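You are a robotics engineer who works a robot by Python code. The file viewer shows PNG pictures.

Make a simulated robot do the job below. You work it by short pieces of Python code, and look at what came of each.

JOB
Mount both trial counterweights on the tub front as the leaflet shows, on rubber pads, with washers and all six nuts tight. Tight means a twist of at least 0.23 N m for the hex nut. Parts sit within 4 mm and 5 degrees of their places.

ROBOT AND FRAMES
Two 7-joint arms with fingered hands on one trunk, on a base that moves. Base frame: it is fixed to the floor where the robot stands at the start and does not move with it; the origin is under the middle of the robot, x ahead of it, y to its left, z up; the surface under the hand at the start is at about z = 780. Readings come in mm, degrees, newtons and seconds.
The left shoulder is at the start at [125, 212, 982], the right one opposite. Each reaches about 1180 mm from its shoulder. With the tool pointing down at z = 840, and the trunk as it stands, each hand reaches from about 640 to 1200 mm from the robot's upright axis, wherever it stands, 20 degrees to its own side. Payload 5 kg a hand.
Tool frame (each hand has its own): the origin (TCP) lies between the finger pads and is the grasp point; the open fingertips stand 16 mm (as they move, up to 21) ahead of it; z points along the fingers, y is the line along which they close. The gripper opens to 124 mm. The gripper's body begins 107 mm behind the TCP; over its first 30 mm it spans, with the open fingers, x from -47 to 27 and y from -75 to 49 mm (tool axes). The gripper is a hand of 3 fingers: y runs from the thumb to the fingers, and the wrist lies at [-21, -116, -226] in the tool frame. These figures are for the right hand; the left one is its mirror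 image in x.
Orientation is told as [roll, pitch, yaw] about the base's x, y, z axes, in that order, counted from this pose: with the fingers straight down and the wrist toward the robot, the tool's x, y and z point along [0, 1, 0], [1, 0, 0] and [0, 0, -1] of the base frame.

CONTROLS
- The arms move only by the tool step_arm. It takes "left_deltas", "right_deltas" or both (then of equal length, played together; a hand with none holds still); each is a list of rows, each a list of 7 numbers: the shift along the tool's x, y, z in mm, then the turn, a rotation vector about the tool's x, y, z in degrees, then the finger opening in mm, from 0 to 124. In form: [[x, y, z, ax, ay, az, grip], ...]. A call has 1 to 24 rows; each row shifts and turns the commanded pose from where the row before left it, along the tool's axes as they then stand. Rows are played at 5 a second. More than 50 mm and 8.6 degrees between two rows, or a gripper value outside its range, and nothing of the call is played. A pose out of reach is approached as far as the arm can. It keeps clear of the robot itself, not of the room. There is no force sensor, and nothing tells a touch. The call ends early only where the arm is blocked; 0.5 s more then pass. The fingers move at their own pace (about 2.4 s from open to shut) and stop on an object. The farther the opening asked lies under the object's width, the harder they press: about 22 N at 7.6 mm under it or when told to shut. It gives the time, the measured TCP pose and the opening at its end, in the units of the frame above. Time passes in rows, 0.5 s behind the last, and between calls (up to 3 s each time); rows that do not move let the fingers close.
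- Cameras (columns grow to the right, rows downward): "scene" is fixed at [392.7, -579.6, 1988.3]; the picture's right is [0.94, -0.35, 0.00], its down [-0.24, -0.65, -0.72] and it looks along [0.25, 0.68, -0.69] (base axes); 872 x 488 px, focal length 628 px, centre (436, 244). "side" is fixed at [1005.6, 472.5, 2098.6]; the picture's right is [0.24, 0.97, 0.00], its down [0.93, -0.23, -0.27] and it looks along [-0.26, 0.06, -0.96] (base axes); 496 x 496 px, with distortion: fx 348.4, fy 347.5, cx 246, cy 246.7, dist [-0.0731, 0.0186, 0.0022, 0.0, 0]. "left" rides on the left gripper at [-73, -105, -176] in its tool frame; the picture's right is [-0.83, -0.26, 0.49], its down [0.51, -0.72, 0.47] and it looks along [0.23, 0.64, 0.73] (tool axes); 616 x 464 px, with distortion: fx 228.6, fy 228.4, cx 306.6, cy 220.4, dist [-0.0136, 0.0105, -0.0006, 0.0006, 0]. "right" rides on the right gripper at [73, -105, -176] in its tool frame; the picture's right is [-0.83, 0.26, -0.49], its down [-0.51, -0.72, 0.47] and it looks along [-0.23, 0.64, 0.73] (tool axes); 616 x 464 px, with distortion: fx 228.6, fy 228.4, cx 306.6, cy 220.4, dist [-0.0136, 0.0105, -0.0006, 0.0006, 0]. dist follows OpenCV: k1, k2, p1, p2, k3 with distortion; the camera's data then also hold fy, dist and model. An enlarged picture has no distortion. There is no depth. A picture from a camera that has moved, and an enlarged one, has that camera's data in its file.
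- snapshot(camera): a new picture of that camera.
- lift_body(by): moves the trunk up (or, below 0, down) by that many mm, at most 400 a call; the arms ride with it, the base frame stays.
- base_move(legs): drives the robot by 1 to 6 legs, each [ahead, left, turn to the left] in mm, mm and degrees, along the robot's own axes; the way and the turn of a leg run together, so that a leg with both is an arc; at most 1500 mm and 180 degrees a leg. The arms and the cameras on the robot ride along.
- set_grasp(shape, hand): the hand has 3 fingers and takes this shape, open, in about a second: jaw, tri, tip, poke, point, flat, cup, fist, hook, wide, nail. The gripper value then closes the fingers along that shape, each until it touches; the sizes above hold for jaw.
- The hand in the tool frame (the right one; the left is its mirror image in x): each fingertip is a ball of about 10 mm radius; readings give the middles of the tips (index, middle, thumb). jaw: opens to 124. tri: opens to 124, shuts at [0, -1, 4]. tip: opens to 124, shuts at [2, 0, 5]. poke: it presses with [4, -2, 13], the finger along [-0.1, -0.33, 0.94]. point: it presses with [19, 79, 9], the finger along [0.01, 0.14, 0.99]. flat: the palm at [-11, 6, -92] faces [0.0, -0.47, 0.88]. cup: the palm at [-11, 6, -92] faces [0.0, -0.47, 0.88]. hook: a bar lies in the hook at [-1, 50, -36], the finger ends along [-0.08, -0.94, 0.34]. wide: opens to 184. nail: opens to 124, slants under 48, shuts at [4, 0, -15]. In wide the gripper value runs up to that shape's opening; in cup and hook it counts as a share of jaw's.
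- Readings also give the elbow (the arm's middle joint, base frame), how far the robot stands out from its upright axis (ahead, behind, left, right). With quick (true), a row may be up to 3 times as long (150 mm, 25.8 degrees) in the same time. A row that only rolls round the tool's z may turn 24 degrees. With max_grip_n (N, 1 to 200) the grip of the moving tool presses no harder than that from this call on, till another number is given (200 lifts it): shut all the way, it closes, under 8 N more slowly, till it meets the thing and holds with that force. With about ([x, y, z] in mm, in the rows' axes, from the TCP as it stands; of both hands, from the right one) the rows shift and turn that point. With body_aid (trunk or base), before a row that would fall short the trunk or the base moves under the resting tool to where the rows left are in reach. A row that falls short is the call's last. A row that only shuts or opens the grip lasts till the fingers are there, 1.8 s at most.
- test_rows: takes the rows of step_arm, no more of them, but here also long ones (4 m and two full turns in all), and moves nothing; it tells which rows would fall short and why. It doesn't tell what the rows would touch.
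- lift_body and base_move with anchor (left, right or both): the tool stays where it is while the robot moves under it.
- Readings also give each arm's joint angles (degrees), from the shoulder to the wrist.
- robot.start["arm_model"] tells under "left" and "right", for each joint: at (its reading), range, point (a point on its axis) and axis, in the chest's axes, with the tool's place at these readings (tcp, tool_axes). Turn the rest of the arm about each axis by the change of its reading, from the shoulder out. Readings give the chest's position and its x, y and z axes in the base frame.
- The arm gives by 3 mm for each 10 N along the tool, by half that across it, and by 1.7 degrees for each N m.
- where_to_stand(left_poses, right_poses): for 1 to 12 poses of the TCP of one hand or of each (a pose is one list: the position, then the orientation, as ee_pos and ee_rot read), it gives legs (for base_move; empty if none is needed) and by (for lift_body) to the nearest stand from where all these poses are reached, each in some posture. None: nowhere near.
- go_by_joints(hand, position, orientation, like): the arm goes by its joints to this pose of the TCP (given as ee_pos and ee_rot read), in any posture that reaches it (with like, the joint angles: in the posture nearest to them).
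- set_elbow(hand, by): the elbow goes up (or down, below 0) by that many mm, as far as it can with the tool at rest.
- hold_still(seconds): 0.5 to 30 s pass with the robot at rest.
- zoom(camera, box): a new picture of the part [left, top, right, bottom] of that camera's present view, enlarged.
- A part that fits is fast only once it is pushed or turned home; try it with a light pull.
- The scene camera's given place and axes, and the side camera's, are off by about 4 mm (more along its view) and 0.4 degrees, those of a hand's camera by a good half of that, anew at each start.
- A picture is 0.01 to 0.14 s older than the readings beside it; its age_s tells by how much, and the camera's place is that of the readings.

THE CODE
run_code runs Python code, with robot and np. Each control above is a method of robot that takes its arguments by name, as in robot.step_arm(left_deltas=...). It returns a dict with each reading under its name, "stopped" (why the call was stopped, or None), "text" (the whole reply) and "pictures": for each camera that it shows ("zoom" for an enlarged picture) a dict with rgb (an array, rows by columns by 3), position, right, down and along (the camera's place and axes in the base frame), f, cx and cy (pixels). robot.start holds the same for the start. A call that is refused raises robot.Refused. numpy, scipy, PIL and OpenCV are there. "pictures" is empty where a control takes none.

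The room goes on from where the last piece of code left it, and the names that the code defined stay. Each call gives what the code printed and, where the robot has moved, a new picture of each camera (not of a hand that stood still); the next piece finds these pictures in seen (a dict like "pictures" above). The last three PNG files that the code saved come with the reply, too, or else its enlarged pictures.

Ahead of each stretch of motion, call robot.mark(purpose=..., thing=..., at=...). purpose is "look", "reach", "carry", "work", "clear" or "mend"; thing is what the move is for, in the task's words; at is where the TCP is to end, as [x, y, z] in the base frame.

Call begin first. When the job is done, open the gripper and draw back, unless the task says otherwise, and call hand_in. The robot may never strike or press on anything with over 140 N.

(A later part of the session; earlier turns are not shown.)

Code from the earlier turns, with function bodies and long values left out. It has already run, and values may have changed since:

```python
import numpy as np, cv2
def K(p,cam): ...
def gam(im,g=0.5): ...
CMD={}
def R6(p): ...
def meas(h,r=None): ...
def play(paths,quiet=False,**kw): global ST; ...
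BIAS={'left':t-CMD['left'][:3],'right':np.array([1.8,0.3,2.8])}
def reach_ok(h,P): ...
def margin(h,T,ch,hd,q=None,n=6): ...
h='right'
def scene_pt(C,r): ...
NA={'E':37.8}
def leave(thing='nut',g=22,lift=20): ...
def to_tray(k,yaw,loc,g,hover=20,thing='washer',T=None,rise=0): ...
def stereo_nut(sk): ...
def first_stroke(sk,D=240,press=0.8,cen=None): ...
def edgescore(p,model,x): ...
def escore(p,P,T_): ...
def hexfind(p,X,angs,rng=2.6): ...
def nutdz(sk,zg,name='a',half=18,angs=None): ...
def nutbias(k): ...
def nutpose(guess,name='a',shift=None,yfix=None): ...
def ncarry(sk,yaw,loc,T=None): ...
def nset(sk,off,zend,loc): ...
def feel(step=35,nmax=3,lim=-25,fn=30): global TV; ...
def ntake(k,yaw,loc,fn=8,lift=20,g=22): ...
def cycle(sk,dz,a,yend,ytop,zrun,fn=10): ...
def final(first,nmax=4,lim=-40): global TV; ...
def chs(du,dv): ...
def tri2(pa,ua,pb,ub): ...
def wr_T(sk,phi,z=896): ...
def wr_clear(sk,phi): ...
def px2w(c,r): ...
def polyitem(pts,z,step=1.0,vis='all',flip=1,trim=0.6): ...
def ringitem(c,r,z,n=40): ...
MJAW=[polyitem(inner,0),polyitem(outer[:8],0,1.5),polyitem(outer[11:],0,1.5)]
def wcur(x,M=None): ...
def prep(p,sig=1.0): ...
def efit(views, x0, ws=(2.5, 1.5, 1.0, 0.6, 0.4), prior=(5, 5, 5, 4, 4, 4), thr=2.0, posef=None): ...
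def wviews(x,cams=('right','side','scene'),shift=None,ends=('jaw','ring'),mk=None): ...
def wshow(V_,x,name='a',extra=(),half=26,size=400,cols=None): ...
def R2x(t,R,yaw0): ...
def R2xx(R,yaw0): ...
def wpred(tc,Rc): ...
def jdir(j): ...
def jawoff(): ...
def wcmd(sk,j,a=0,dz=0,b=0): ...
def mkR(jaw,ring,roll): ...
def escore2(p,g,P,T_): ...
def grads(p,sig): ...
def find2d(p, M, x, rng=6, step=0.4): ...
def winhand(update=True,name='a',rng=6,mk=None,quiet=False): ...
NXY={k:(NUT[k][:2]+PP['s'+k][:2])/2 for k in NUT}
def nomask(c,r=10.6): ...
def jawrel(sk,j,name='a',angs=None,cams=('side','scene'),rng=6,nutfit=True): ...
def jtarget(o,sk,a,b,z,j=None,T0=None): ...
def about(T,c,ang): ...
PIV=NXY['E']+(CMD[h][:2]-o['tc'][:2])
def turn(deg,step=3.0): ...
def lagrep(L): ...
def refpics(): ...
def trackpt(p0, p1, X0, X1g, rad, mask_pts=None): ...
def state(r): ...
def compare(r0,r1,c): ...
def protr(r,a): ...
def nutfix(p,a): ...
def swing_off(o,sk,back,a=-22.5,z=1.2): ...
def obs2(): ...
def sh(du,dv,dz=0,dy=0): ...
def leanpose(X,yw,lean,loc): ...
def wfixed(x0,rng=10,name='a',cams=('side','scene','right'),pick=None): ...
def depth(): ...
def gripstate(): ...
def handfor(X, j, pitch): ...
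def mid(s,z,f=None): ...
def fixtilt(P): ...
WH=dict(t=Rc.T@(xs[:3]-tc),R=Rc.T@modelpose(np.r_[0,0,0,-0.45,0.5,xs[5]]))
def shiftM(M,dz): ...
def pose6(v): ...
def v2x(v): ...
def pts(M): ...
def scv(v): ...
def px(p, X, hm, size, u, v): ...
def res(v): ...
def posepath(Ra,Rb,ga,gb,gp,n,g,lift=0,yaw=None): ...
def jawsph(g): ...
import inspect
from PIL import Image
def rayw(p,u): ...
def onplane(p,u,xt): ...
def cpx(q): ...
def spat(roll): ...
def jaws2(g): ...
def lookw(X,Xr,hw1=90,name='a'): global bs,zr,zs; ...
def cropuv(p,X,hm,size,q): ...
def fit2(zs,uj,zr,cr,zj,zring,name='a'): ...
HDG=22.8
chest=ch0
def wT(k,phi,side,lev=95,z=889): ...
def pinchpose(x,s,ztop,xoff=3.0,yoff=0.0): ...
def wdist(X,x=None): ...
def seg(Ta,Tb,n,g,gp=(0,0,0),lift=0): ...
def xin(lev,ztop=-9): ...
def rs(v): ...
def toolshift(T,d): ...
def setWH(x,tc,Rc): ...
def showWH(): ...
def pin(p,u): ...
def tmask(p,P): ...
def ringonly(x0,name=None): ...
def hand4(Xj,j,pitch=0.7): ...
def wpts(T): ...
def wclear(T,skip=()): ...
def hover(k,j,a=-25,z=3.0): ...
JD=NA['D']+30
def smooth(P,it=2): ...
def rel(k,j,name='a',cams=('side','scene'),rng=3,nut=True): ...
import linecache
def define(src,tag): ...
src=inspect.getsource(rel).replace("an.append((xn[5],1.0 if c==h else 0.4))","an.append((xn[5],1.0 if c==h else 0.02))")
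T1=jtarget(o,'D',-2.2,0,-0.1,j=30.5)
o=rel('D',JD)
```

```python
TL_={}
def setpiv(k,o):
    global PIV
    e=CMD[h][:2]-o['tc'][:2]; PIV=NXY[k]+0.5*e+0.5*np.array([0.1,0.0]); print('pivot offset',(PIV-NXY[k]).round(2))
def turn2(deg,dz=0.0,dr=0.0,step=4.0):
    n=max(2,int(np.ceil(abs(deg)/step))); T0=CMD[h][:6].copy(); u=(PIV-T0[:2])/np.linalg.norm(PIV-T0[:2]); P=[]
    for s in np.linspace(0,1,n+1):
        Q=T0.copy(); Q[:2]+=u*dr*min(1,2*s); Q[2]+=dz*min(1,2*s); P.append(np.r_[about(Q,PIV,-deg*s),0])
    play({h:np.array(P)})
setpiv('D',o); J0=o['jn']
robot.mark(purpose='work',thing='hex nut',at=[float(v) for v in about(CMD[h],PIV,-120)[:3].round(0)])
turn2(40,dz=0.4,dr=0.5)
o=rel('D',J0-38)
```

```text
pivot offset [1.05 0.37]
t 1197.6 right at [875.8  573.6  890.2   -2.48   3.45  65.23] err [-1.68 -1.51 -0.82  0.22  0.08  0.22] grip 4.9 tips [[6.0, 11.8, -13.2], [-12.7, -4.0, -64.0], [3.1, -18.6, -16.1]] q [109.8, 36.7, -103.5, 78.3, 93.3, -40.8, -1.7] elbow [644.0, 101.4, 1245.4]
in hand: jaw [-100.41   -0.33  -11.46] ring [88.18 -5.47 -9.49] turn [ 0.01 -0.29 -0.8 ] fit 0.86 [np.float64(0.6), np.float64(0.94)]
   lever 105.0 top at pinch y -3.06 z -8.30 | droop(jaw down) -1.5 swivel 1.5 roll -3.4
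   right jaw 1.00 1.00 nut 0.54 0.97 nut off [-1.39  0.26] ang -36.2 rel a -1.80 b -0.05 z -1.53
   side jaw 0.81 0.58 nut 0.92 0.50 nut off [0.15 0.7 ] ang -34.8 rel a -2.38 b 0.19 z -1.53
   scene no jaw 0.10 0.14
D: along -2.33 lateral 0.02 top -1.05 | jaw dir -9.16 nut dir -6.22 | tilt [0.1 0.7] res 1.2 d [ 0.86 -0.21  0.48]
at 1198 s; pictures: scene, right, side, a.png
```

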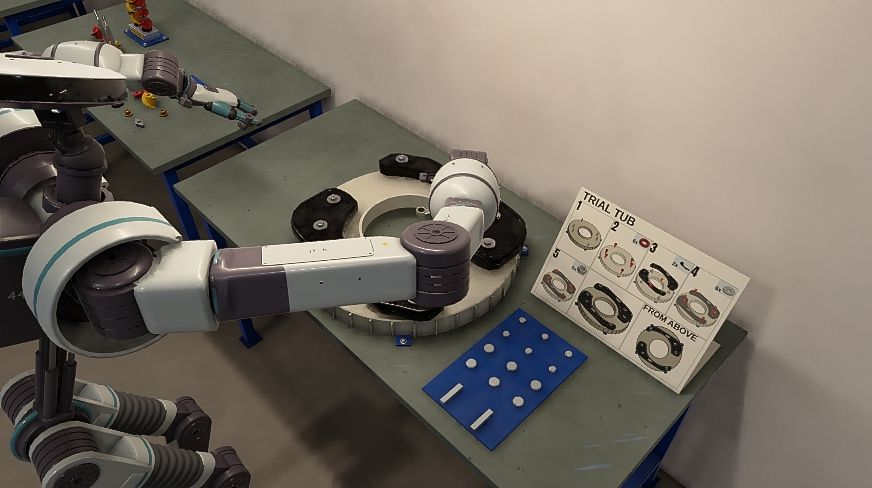

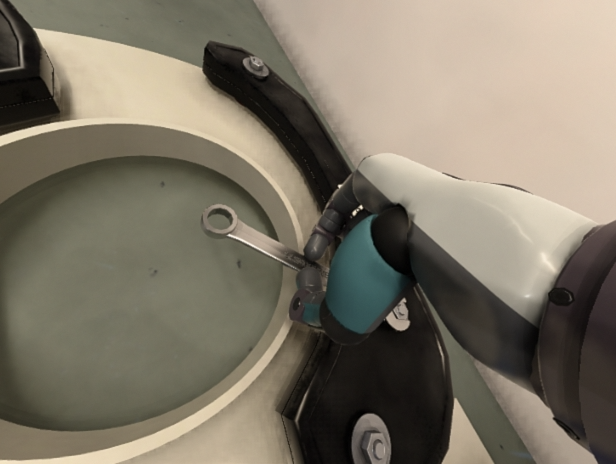

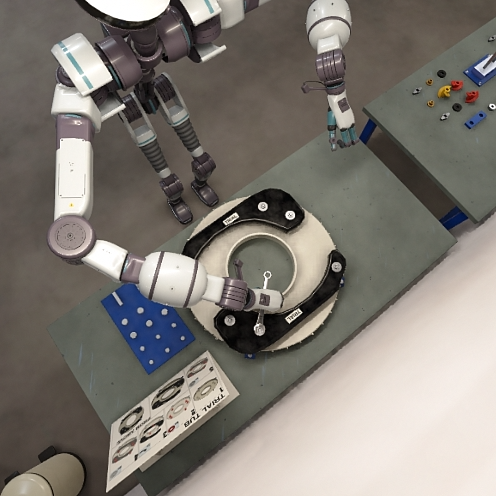

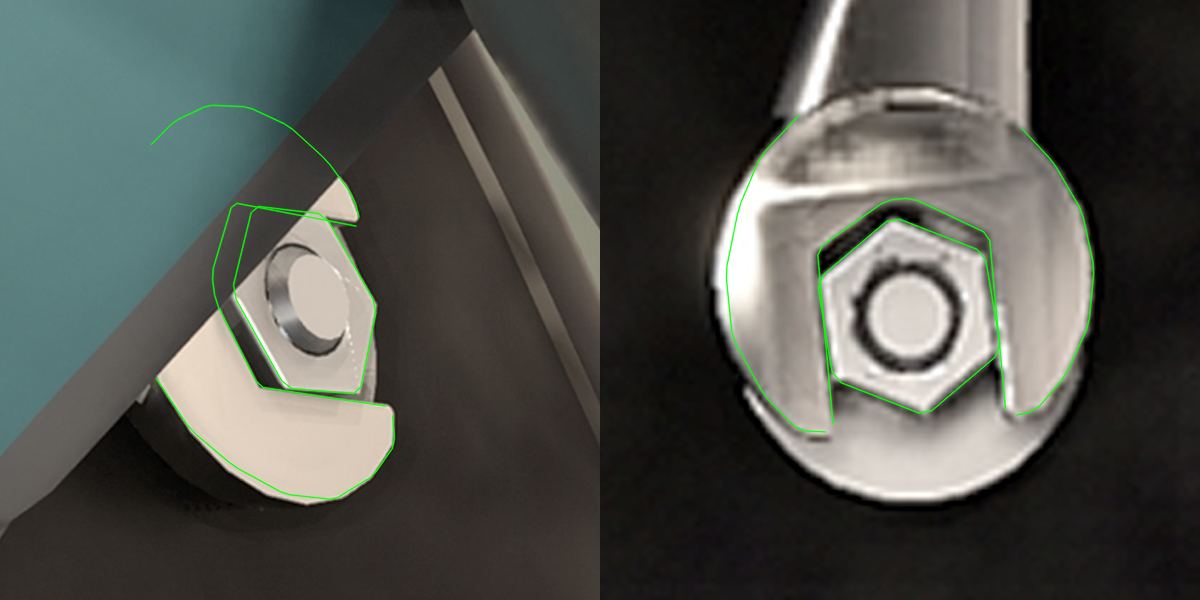

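```python
turn2(35,dz=0.3)
o=rel('D',o['jn']-35)
zf=K(robot.zoom(camera='right',box=[270,225,370,300])['pictures']['zoom'],'right')
Image.fromarray(gam(zf['rgb'],0.7)).resize((1232,924),Image.LANCZOS).save('b.png')
```

```text
t 1199.8 right at [914.8  619.9  892.1    0.11   3.99  30.14] err [-4.28 -0.71  0.78  0.38 -0.32  0.13] grip 4.8 tips [[6.0, 10.9, -13.0], [-12.7, -4.0, -64.0], [4.3, -18.9, -15.3]] q [112.5, 28.6, -109.3, 74.5, 68.6, -45.3, 52.9] elbow [652.4, 169.0, 1260.9]
in hand: jaw [-100.25   -0.66  -10.07] ring [ 88.32  -6.73 -10.29] turn [ 0.14  0.66 -0.28] fit 0.88 [np.float64(0.55), np.float64(1.0)]
   lever 104.8 top at pinch y -3.91 z -8.13 | droop(jaw down) -0.8 swivel 1.8 roll -3.3
   right jaw 1.00 1.00 nut 0.54 0.94 nut off [-1.35  1.37] ang -71.5 rel a -1.25 b 0.05 z -1.85
   side jaw 0.75 0.67 nut 0.94 0.57 nut off [0.45 0.75] ang -69.7 rel a -2.41 b 0.18 z -1.87
   scene jaw 0.85 0.61 nut 0.69 0.89 nut off [0.24 0.42] ang -70.3 rel a -2.33 b 0.73 z -1.66
D: along -2.23 lateral -0.06 top -0.96 | jaw dir -43.89 nut dir -41.44 | tilt [1.1 0.8] res 1.2 d [ 0.55 -0.8   0.9 ]
at 1200 s; pictures: scene, right, side, a.png, b.png
```

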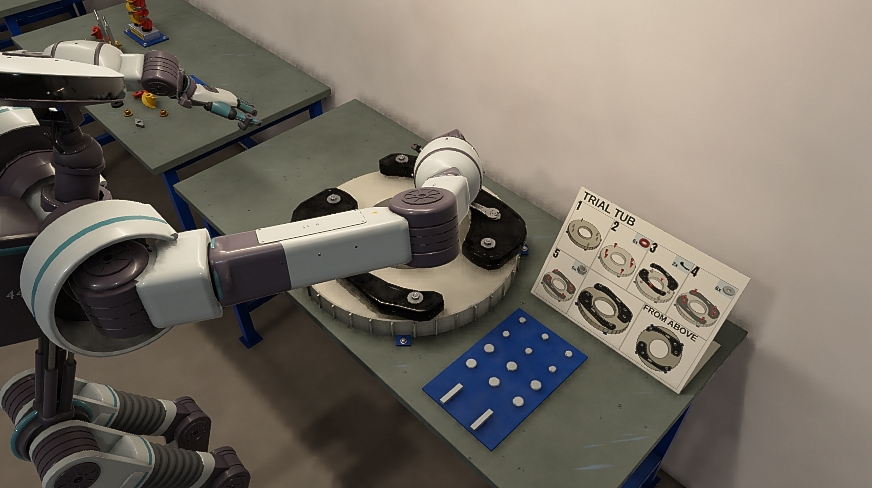

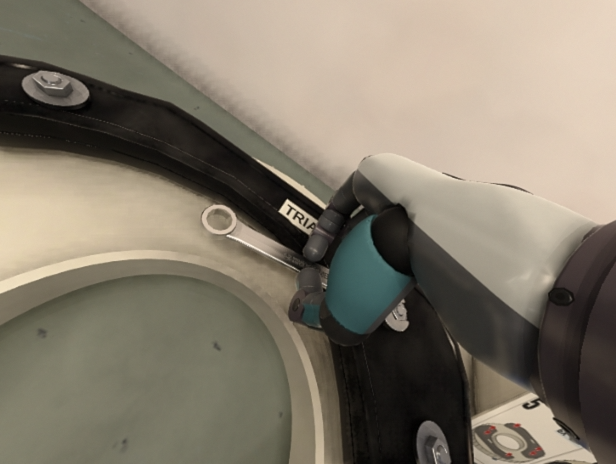

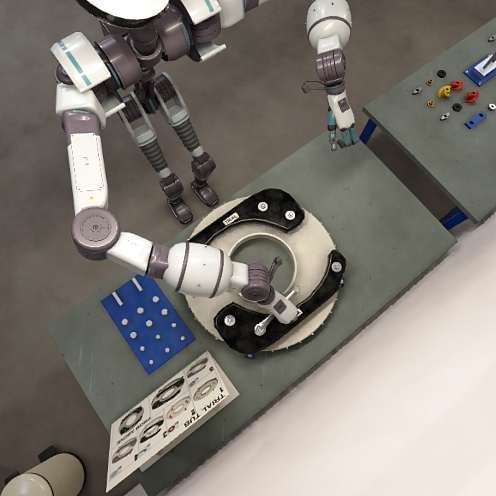

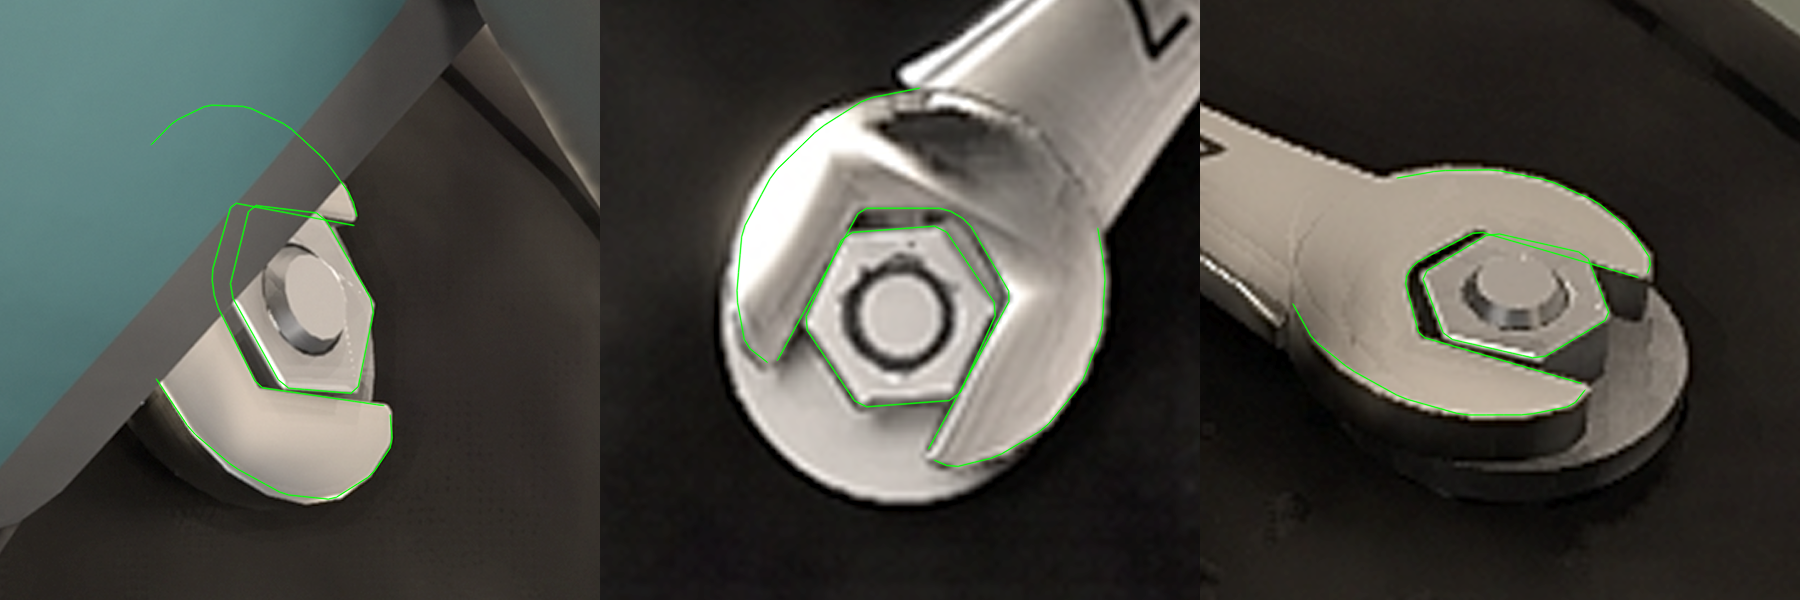

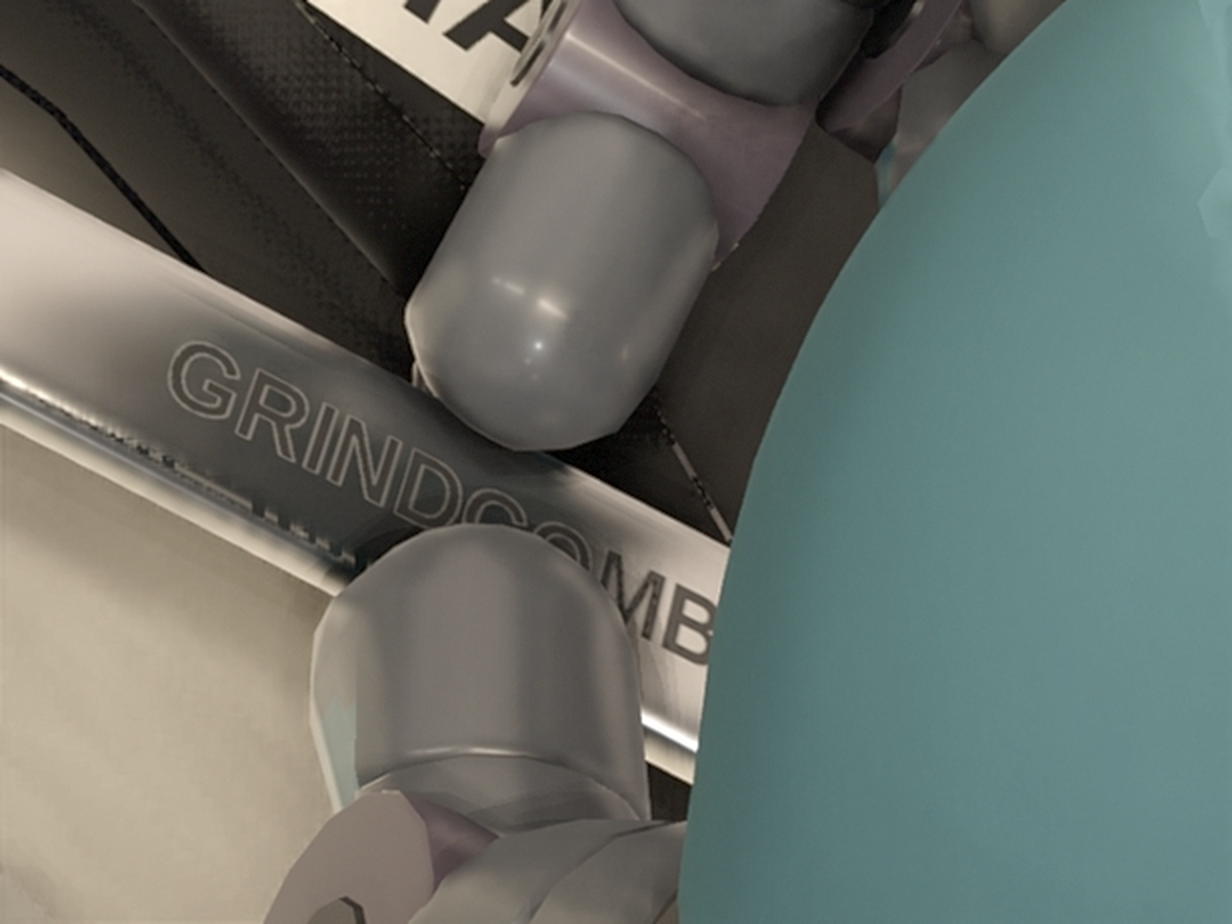

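```python
def tang():
    m=meas(h); t=jdir(CMD[h][5]); return float((m[:3]-CMD[h][:3]-BIAS[h])@t)
print('loaded: arm error along the stroke %.2f'%tang())
TL_['D']=dict(turn=71.7,give=-3.91+2.42,arm=tang())
turn2(-5.0,step=2.5)
print('unloaded: %.2f'%tang())
o=rel('D',o['jn'])
```

```text
loaded: arm error along the stroke -3.69
t 1200.7 right at [910.8  615.1  892.1   -0.49   4.04  34.74] err [-0.74 -0.7   0.78  0.16 -0.24 -0.27] grip 5.1 tips [[6.4, 12.8, -12.5], [-12.7, -4.0, -64.0], [3.7, -18.5, -16.9]] q [112.3, 29.6, -108.8, 75.2, 70.8, -44.0, 46.6] elbow [653.1, 162.3, 1260.2]
unloaded: -0.69
in hand: jaw [-100.36   -1.47  -10.11] ring [ 88.29  -4.51 -10.38] turn [0.51 0.01 0.92] fit 0.85 [np.float64(0.63), np.float64(1.0)]
   lever 104.9 top at pinch y -3.06 z -8.20 | droop(jaw down) -0.8 swivel 0.9 roll -2.8
   right jaw 1.00 1.00 nut 0.54 1.00 nut off [-1.99  0.93] ang -70.2 rel a -0.38 b 0.28 z -0.95
   side jaw 0.80 0.78 nut 0.91 0.63 nut off [-0.64  2.07] ang -68.5 rel a -0.05 b -0.07 z -0.95
   scene jaw 0.93 0.70 nut 0.66 0.72 nut off [0.23 0.43] ang -67.8 rel a -1.53 b -0.11 z 0.37
D: along -0.95 lateral 0.10 top -0.22 | jaw dir -40.19 nut dir -40.15 | tilt [0.5 1.4] res 3.7 d [ 1.43 -0.69  0.72]
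at 1201 s; pictures: scene, right, side, a.png
```

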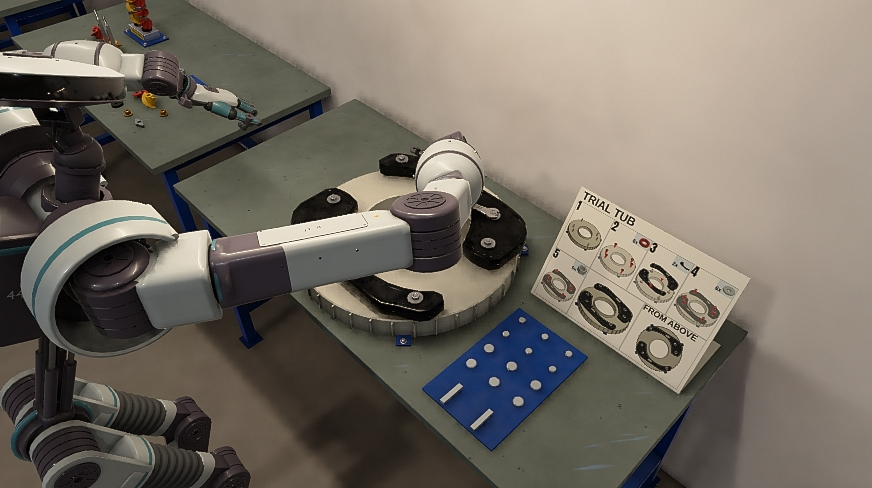

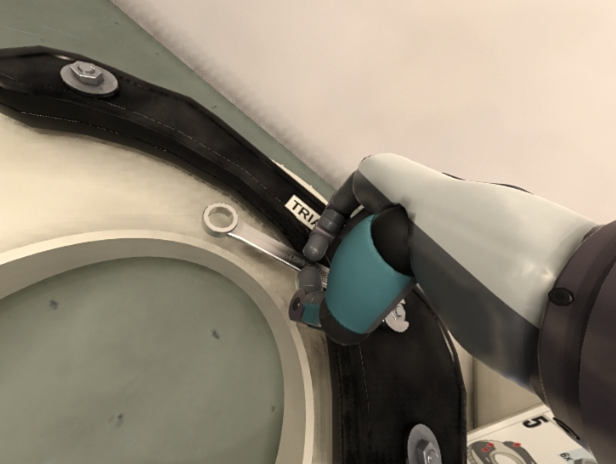

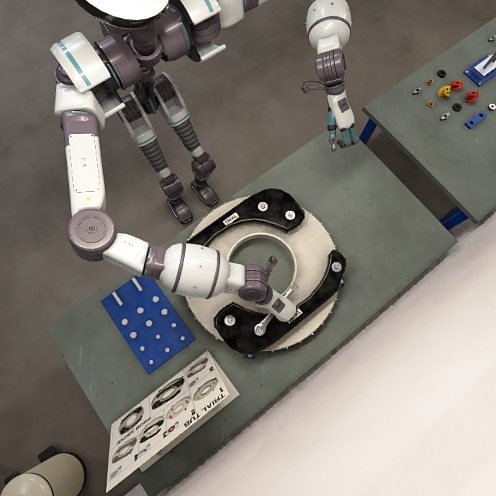

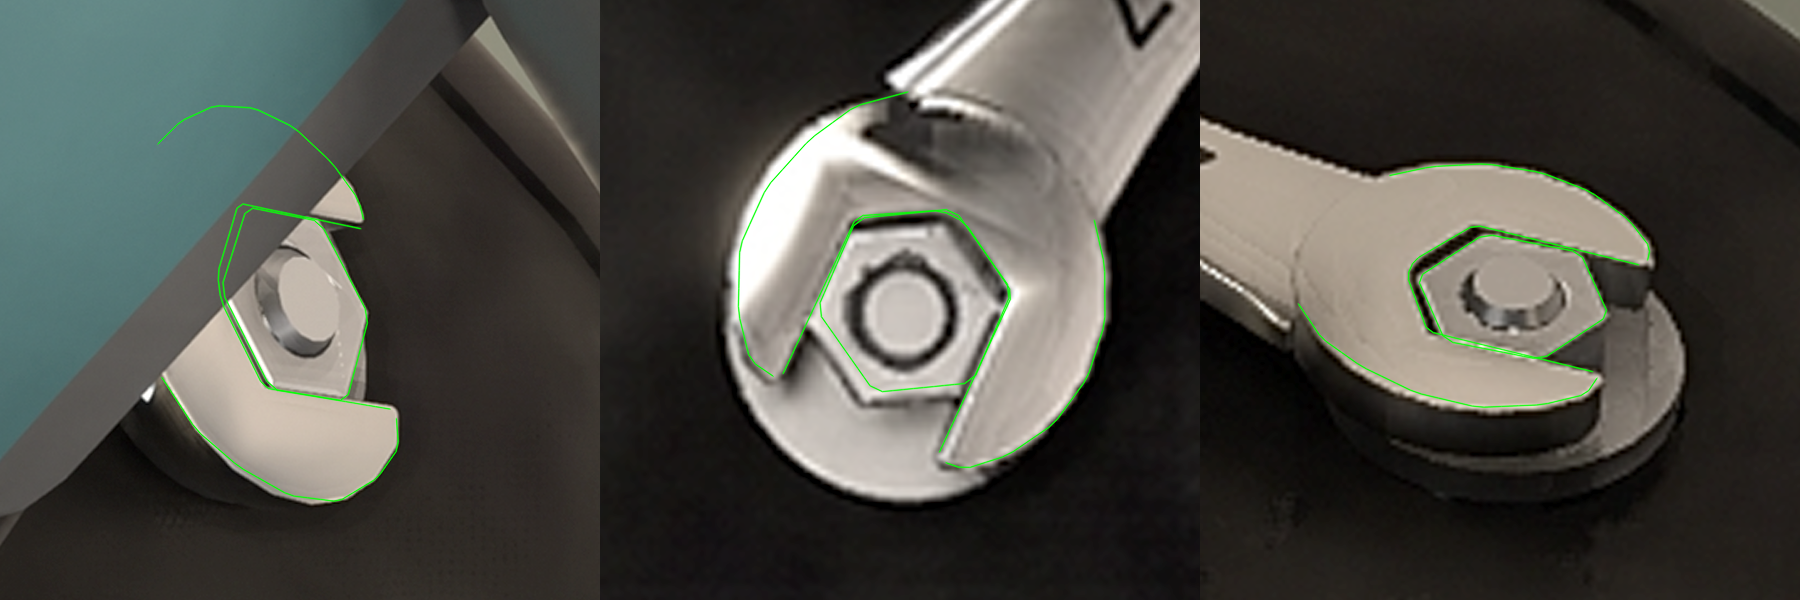

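```python
NA['D']=(o['jn']-30)%60
def offpath(k,o,rise=17):
    jn=o['jn']; T0=CMD[h][:6].copy(); P=[np.r_[T0,0]]
    for d,z in ((3,0),(8,0),(14,0),(20,0.5),(25,4),(28,10),(29,rise)):
        Q=T0.copy(); Q[:3]+=-d*jdir(jn)+[0,0,z]; P.append(np.r_[Q,0])
    return np.array(P)
def topath(Q0,k,j,speed=32,a=-22.5,z=2.0):
    T1=hover(k,j,a,z); Tb=hover(k,j,a-8,17); d=np.linalg.norm(Tb[:3]-Q0[:3]); n=int(max(3,np.ceil(d/speed),np.ceil(abs(Tb[5]-Q0[5])/5.5)))
    Pa=seg(Q0,Tb,n,0,gp=(4,-2,-9),lift=5)
    return np.vstack([Pa,[np.r_[hover(k,j,a-5.5,9),0],np.r_[hover(k,j,a-3,4),0],np.r_[T1,0]]])
def checkpath(P,skip=()):
    w=[wclear(q) for q in P]; print('fingers',min(a for a,b in w),'wrench',min(b for a,b in w))
def jawclear(P):
    out=[]
    for q in P:
        R=R6(q[:6]); t=q[:3]+BIAS[h]+R@WH['t']; Rw=R@WH['R']; X=np.vstack([m['P'][::3] for m in MJAW])+[0,0,-6.6]; X=X@Rw.T+t
        out.append(min((round(float(np.hypot(np.maximum(0,np.linalg.norm(X[:,:2]-NXY[k],axis=1)-9.8),np.maximum(0,X[:,2]-900.6)).min()),1),k) for k in NXY))
    return out
JC=NA['C']+30-60
Po=offpath('D',o); P=np.vstack([Po,topath(Po[-1],'C',JC)[1:]]); P[5:]=smooth(P[5:],1)
checkpath(P); print(jawclear(P))
Te=hover('C',JC,-1.5,-0.2); S_=np.array([np.r_[about(Te,NXY['C'],-d),0] for d in range(0,81,20)]); checkpath(S_); print([margin(h,q[:6],chest,HDG)[0] for q in S_])
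reach_ok(h,np.vstack([P[::2],S_])); print(len(P))
```

```text
fingers (9.3, 'far') wrench (5.4, 'far')
[(0.0, 'D'), (0.0, 'D'), (0.0, 'D'), (0.0, 'D'), (3.3, 'D'), (7.5, 'D'), (9.8, 'D'), (15.3, 'D'), (27.8, 'D'), (49.8, 'D'), (79.5, 'D'), (114.6, 'D'), (149.6, 'C'), (109.9, 'C'), (71.6, 'C'), (37.1, 'C'), (13.4, 'C'), (9.8, 'C'), (9.1, 'C'), (8.4, 'C'), (6.0, 'C'), (3.7, 'C')]
fingers (32.8, 'far') wrench (5.8, 'far')
[26, 21, 12, -16, -74]
right hand would fall short: row 14, 15 (row 14: joint 2 at its end (1 is at the shoulder); short by 5.0 mm and 3.0 degrees; the last pose is in reach with the trunk moved by -250.0 mm; with body_aid the robot looks for a place from which the rows are in reach)
right fingertips at the last pose, as now bent (base frame): [[866.0, 953.0, 903.0], [847.0, 938.0, 954.0], [837.0, 960.0, 907.0]]
Traceback (most recent call last):
  File "code404", line 23, in <module>
    reach_ok(h,np.vstack([P[::2],S_])); print(len(P))
    ~~~~~~~~^^^^^^^^^^^^^^^^^^^^^^^^^^
  File "code55", line 6, in reach_ok
    if not tx.startswith('every row'): print(tx); raise RuntimeError('not in reach')
                                                  ^^^^^^^^^^^^^^^^^^^^^^^^^^^^^^^^^^
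RuntimeError: not in reach
at 1201 s; pictures: scene, side
```

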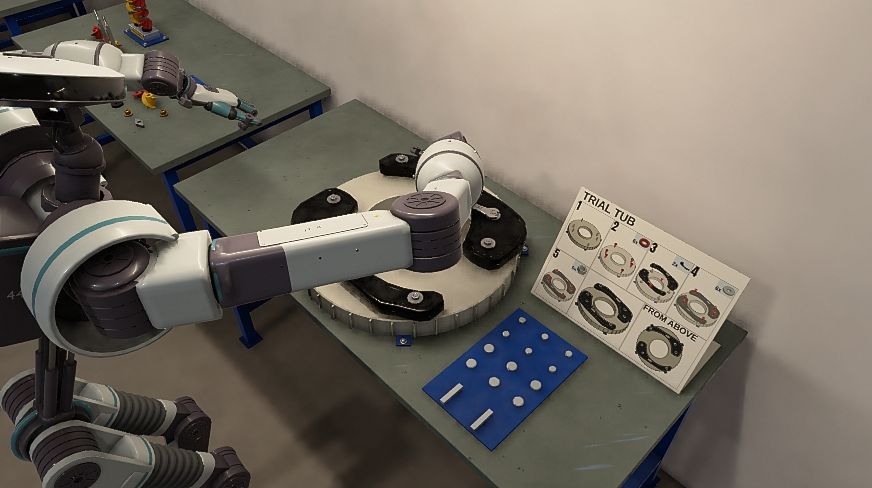

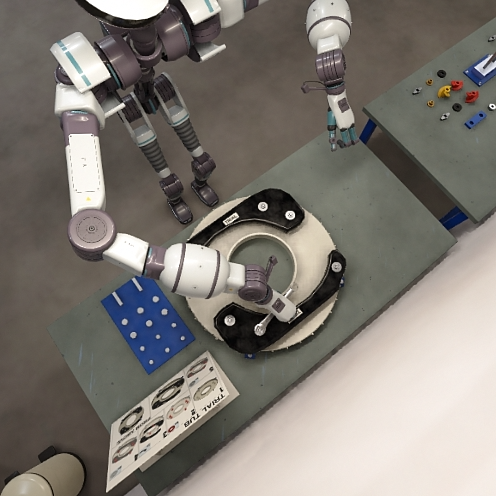

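```python
JC=NA['C']+30
Po=offpath('D',o); P=np.vstack([Po,topath(Po[-1],'C',JC)[1:]]); P[5:]=smooth(P[5:],1)
checkpath(P); print(jawclear(P)[4:])
Te=hover('C',JC,-1.5,-0.2); S_=np.array([np.r_[about(Te,NXY['C'],-d),0] for d in range(0,81,20)]); checkpath(S_); print([margin(h,q[:6],chest,HDG)[0] for q in S_])
reach_ok(h,np.vstack([P[::2],S_])); print(len(P))
assert min(c for c,k in jawclear(P)[5:])>3
robot.mark(purpose='clear',thing='wrench off hex nut',at=[float(v) for v in P[4,:3].round(0)])
play({h:P[:5]})
x,V_,tc,Rc=winhand(mk=tmask,rng=3,name=None); showWH()
r_=x[:3]-np.r_[NXY['D'],899.3]; print('jaw from nut',r_.round(1),np.linalg.norm(r_[:2]).round(1))
```

```text
fingers (9.3, 'far') wrench (5.4, 'far')
[(3.3, 'D'), (7.5, 'D'), (9.8, 'D'), (13.3, 'D'), (17.7, 'D'), (24.8, 'D'), (36.0, 'D'), (51.5, 'D'), (70.7, 'D'), (92.6, 'D'), (116.7, 'D'), (142.2, 'D'), (131.8, 'C'), (105.0, 'C'), (79.4, 'C'), (55.4, 'C'), (35.1, 'C'), (20.1, 'C'), (13.1, 'C'), (11.2, 'C'), (8.4, 'C'), (6.0, 'C'), (3.7, 'C')]
fingers (33.2, 'far') wrench (5.8, 'far')
[31, 32, 31, 27, 21]
27
t 1201.8 right at [895.1  629.4  892.9   -0.55   4.12  34.74] err [-1.16  0.71  1.08  0.1  -0.15 -0.27] grip 5.1 tips [[6.4, 12.8, -12.5], [-12.7, -4.0, -64.0], [3.1, -17.4, -15.5]] q [112.3, 28.9, -108.5, 76.8, 68.9, -45.1, 49.5] elbow [653.4, 165.5, 1263.3]
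in hand: jaw [-100.5    1.6  -11.5] ring [87.97 -6.69 -9.35] turn [ 0.45 -0.75 -1.59] fit 0.89 [np.float64(0.51), np.float64(0.99)]
   lever 105.1 top at pinch y -2.93 z -8.23 | droop(jaw down) -1.6 swivel 2.5 roll -2.3
jaw from nut [-15.5  17.1   1.5] 23.1
at 1202 s; pictures: scene, right, side, 4091_zoom.png, 4092_zoom.png
```

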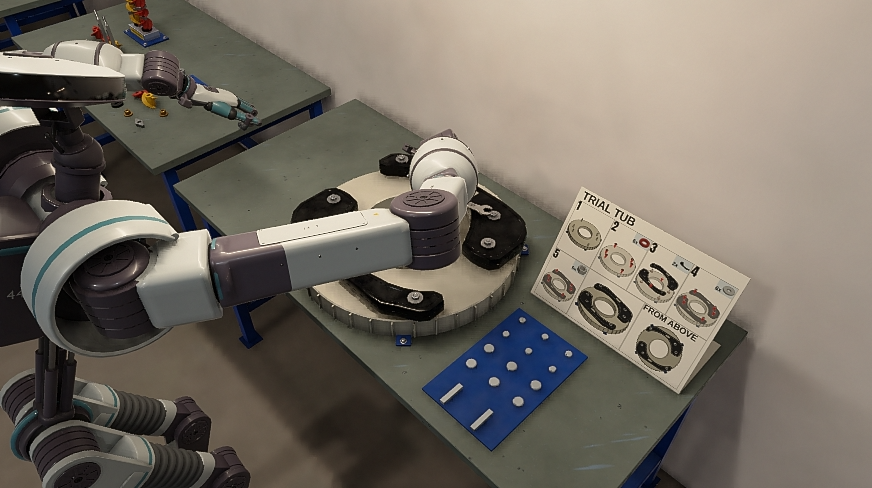

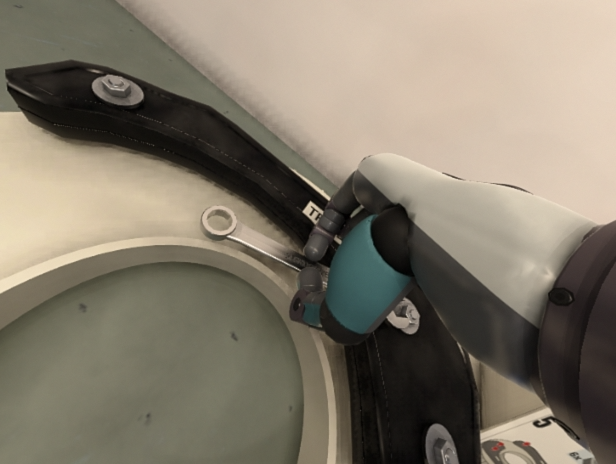

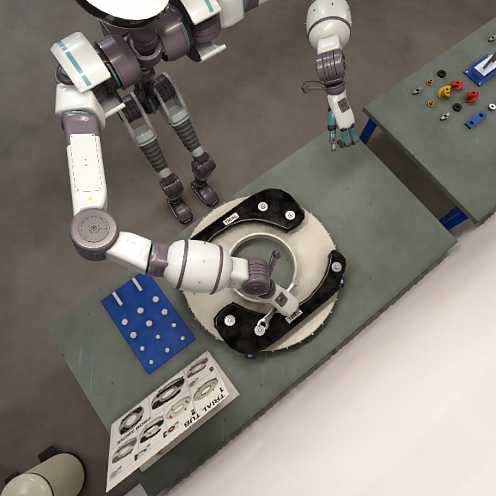

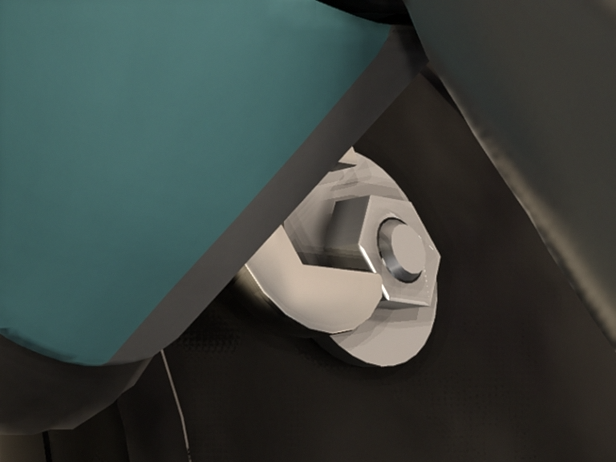

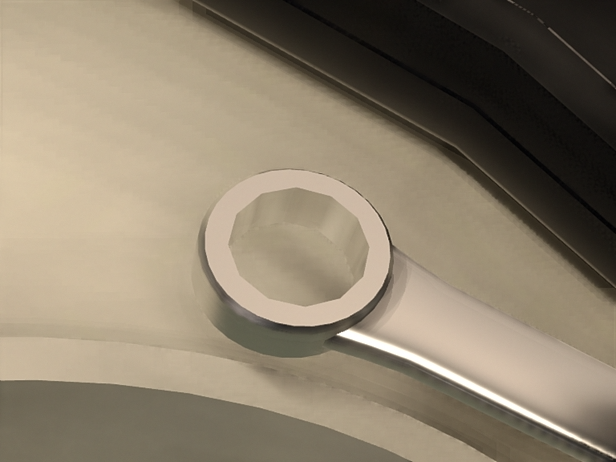

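```python
def travel(k,j,jn_old):
    T0=CMD[h][:6].copy(); Po=[np.r_[T0,0]]
    for d,z in ((3,6),(4,13)):
        Q=T0.copy(); Q[:3]+=-d*jdir(jn_old)+[0,0,z]; Po.append(np.r_[Q,0])
    P=np.vstack([Po,topath(Po[-1],k,j)[1:]]); P=smooth(P,1); checkpath(P); jc=jawclear(P); print(min(jc[1:]),jc[-3:],len(P))
    assert min(jc[1:])[0]>2.5
    reach_ok(h,P); return P
P=travel('C',JC,o['jn'])
robot.mark(purpose='carry',thing='wrench to hex nut',at=[float(v) for v in P[-1,:3].round(0)])
play({h:P})
o=rel('C',JC)
```

```text
fingers (16.0, 'far') wrench (6.8, 'far')
(2.6, 'D') [(8.4, 'C'), (6.0, 'C'), (3.7, 'C')] 22
t 1206.3 right at [722.2  783.6  892.4   -3.24   0.75 120.75] err [-0.28 -0.95 -0.78 -0.08  0.13 -0.37] grip 5.3 tips [[6.4, 12.8, -12.5], [-12.7, -4.0, -64.0], [3.1, -17.4, -15.5]] q [102.2, 11.9, -90.3, 59.9, 112.3, -63.0, -58.2] elbow [627.5, 303.8, 1188.4]
in hand: jaw [-100.56    4.39  -11.7 ] ring [87.64 -8.63 -9.3 ] turn [ 0.05 -0.08 -1.44] fit 0.91 [np.float64(0.47), np.float64(0.97)]
   lever 105.3 top at pinch y -2.79 z -8.29 | droop(jaw down) -1.6 swivel 3.9 roll -2.3
   right jaw 1.00 1.00 nut 0.66 1.00 nut off [-2.64 -3.04] ang 17.1 rel a -19.80 b 2.14 z -0.45
   side jaw 0.87 0.73 nut 0.82 0.59 nut off [ 2.98 -1.03] ang 11.6 rel a -23.34 b 5.16 z -0.45
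   scene no jaw 0.42 0.30
C: along -23.91 lateral 1.42 top 3.51 | jaw dir 48.83 nut dir 46.97 | tilt [-0.4  0.7] res 7.0 d [ 0.17 -0.23  3.96]
at 1206 s; pictures: scene, right, side, a.png
```

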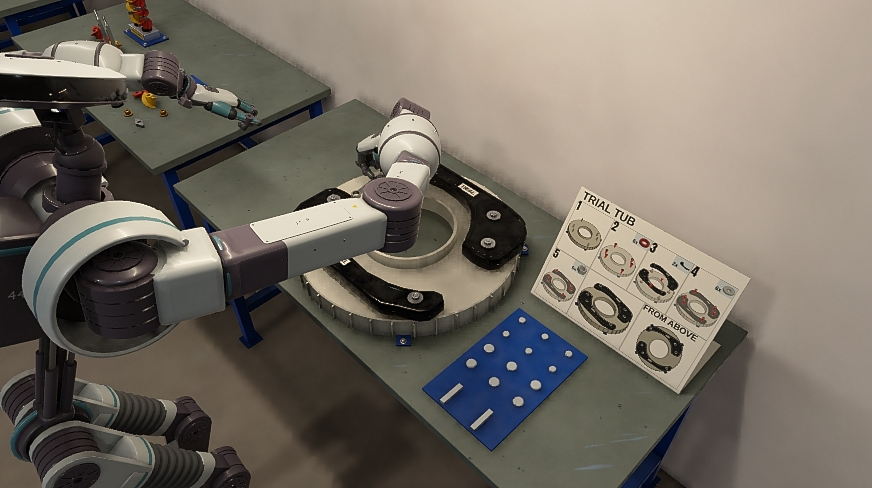

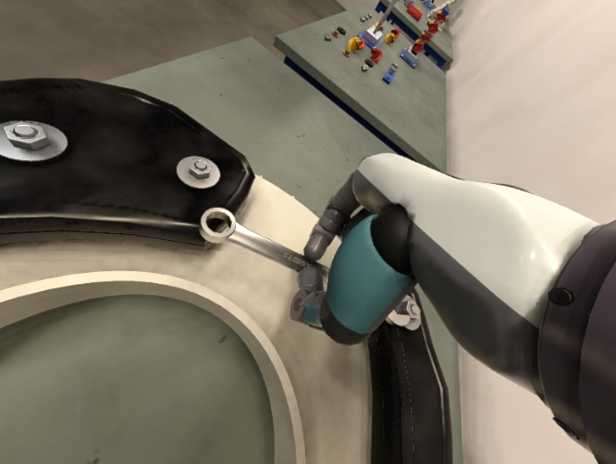

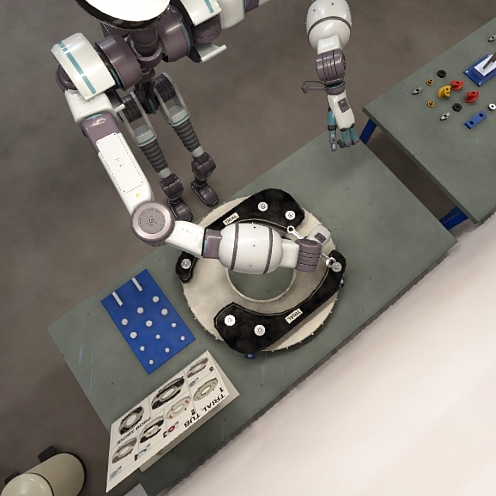

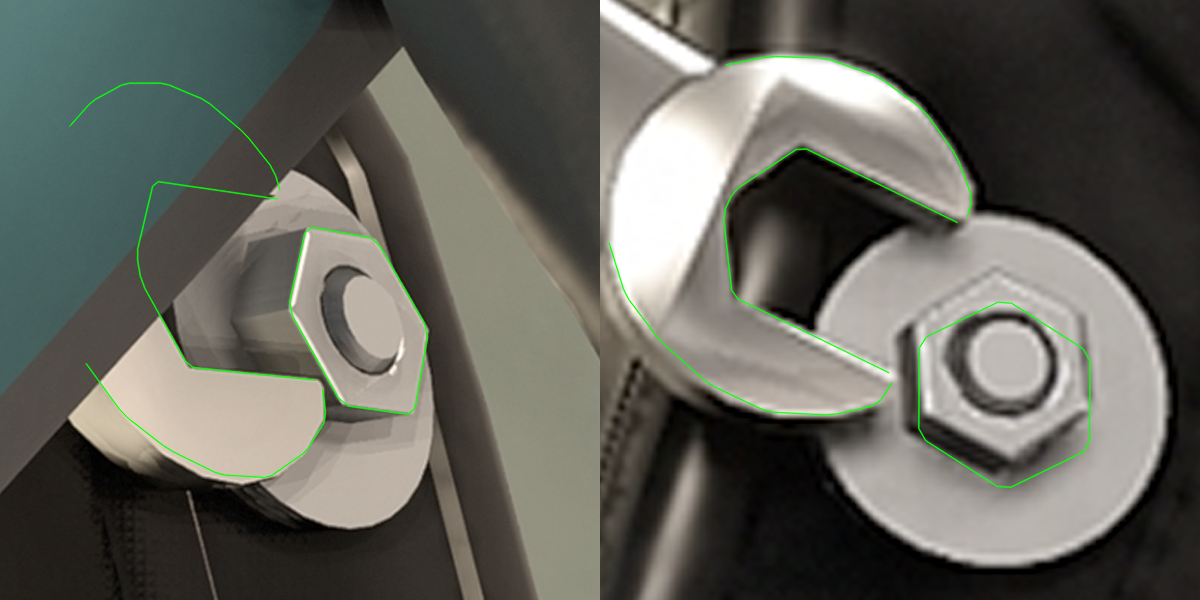

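```python
src=inspect.getsource(rel).replace("sc,Xh,ah=hexfind(q,Xn.copy(),(j-30)+np.arange(-6,6.1,2),rng=2.4)","sc,Xh,ah=hexfind(q,Xn.copy(),(j-30)+np.arange(-6,6.1,2),rng=4.0) if c==h else hexfind(q,Xn+[0.1,0.3,0],[an[0][0]],rng=0.8)")
src=src.replace("prior=(1,1,0.001,0.001,0.001,2))","prior=(1,1,0.001,0.001,0.001,2) if c==h else (0.4,0.4,0.001,0.001,0.001,0.5))")
src=src.replace("wcur(xs)+modelcurves(MHEX,xn)[:1]","wcur(xs)+modelcurves(MHEX,xn)[:(1 if c==h else 2)]")
define(src,'rel4'); o=rel('C',JC)
```

```text
in hand: jaw [-100.56    4.39  -11.68] ring [87.64 -8.64 -9.3 ] turn [ 0.1  0.  -0. ] fit 0.92 [np.float64(0.47), np.float64(0.98)]
   lever 105.4 top at pinch y -2.80 z -8.28 | droop(jaw down) -1.6 swivel 3.9 roll -2.2
   right jaw 1.00 1.00 nut 0.77 1.00 nut off [-2.64 -3.06] ang 17.2 rel a -19.79 b 2.15 z -0.47
   side jaw 0.87 0.68 nut 0.80 0.61 nut off [ 0.08 -0.11] ang 17.7 rel a -22.08 b 2.40 z -0.47
   scene no jaw 0.42 0.19
C: along -22.35 lateral 1.31 top 1.86 | jaw dir 48.83 nut dir 47.23 | tilt [-0.4  0.7] res 1.5 d [1.38 0.76 2.32]
at 1206 s; pictures: a.png
```

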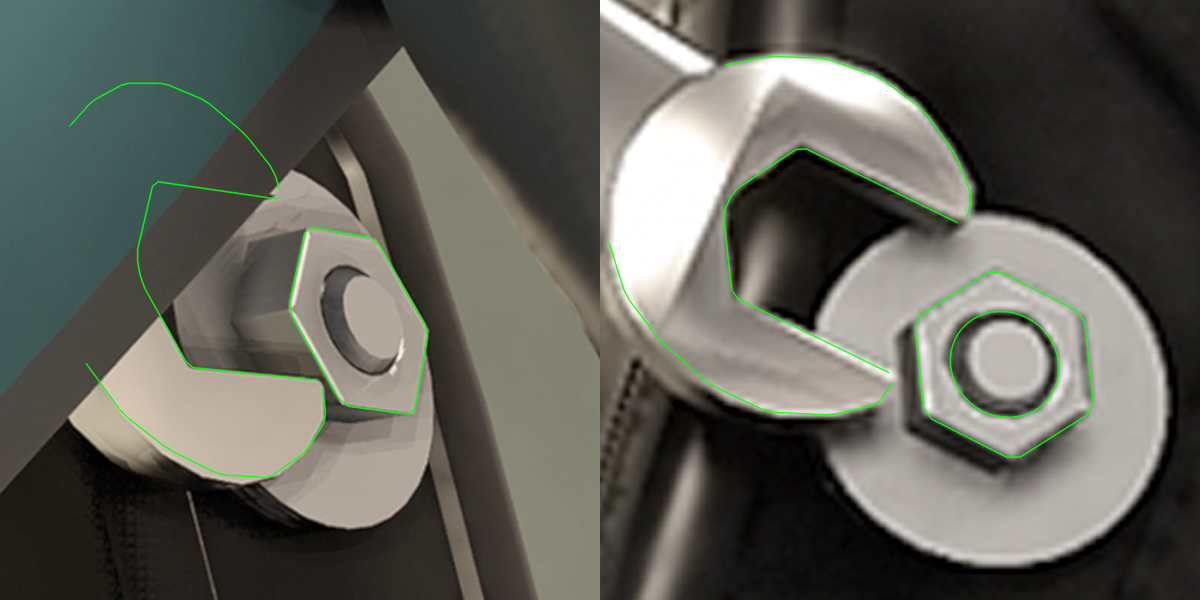

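```python
T1=jtarget(o,'C',-19.0,-0.2,0.4)
robot.mark(purpose='work',thing='hex nut',at=[float(v) for v in jtarget(o,'C',-2,0,0)[:3].round(0)])
play({h:seg(CMD[h],T1,3,0)})
o=rel('C',JC)
```

```text
t 1207.4 right at [723.6  788.3  890.6   -3.21   0.6  119.45] err [-0.75 -0.05 -1.12 -0.06 -0.02 -0.07] grip 5.3 tips [[6.4, 12.8, -12.5], [-12.7, -4.0, -64.0], [3.1, -17.4, -15.5]] q [102.2, 11.7, -90.5, 59.8, 111.7, -62.2, -56.8] elbow [629.7, 304.9, 1189.1]
in hand: jaw [-100.55    4.26  -11.6 ] ring [87.67 -8.52 -9.32] turn [-0.05  0.03  0.07] fit 0.90 [np.float64(0.47), np.float64(0.99)]
   lever 105.3 top at pinch y -2.79 z -8.25 | droop(jaw down) -1.6 swivel 3.8 roll -2.3
   right jaw 1.00 1.00 nut 0.80 1.00 nut off [-0.06 -0.92] ang 17.5 rel a -19.63 b 1.26 z -0.95
   side jaw 0.85 0.67 nut 0.81 0.56 nut off [ 0.07 -0.11] ang 17.3 rel a -19.83 b 1.31 z -0.95
   scene no jaw 0.44 0.28
C: along -19.87 lateral 1.11 top -0.73 | jaw dir 47.54 nut dir 47.50 | tilt [-0.7  0.5] res 0.5 d [-0.06  0.72  0.22]
at 1207 s; pictures: scene, right, side, a.png
```

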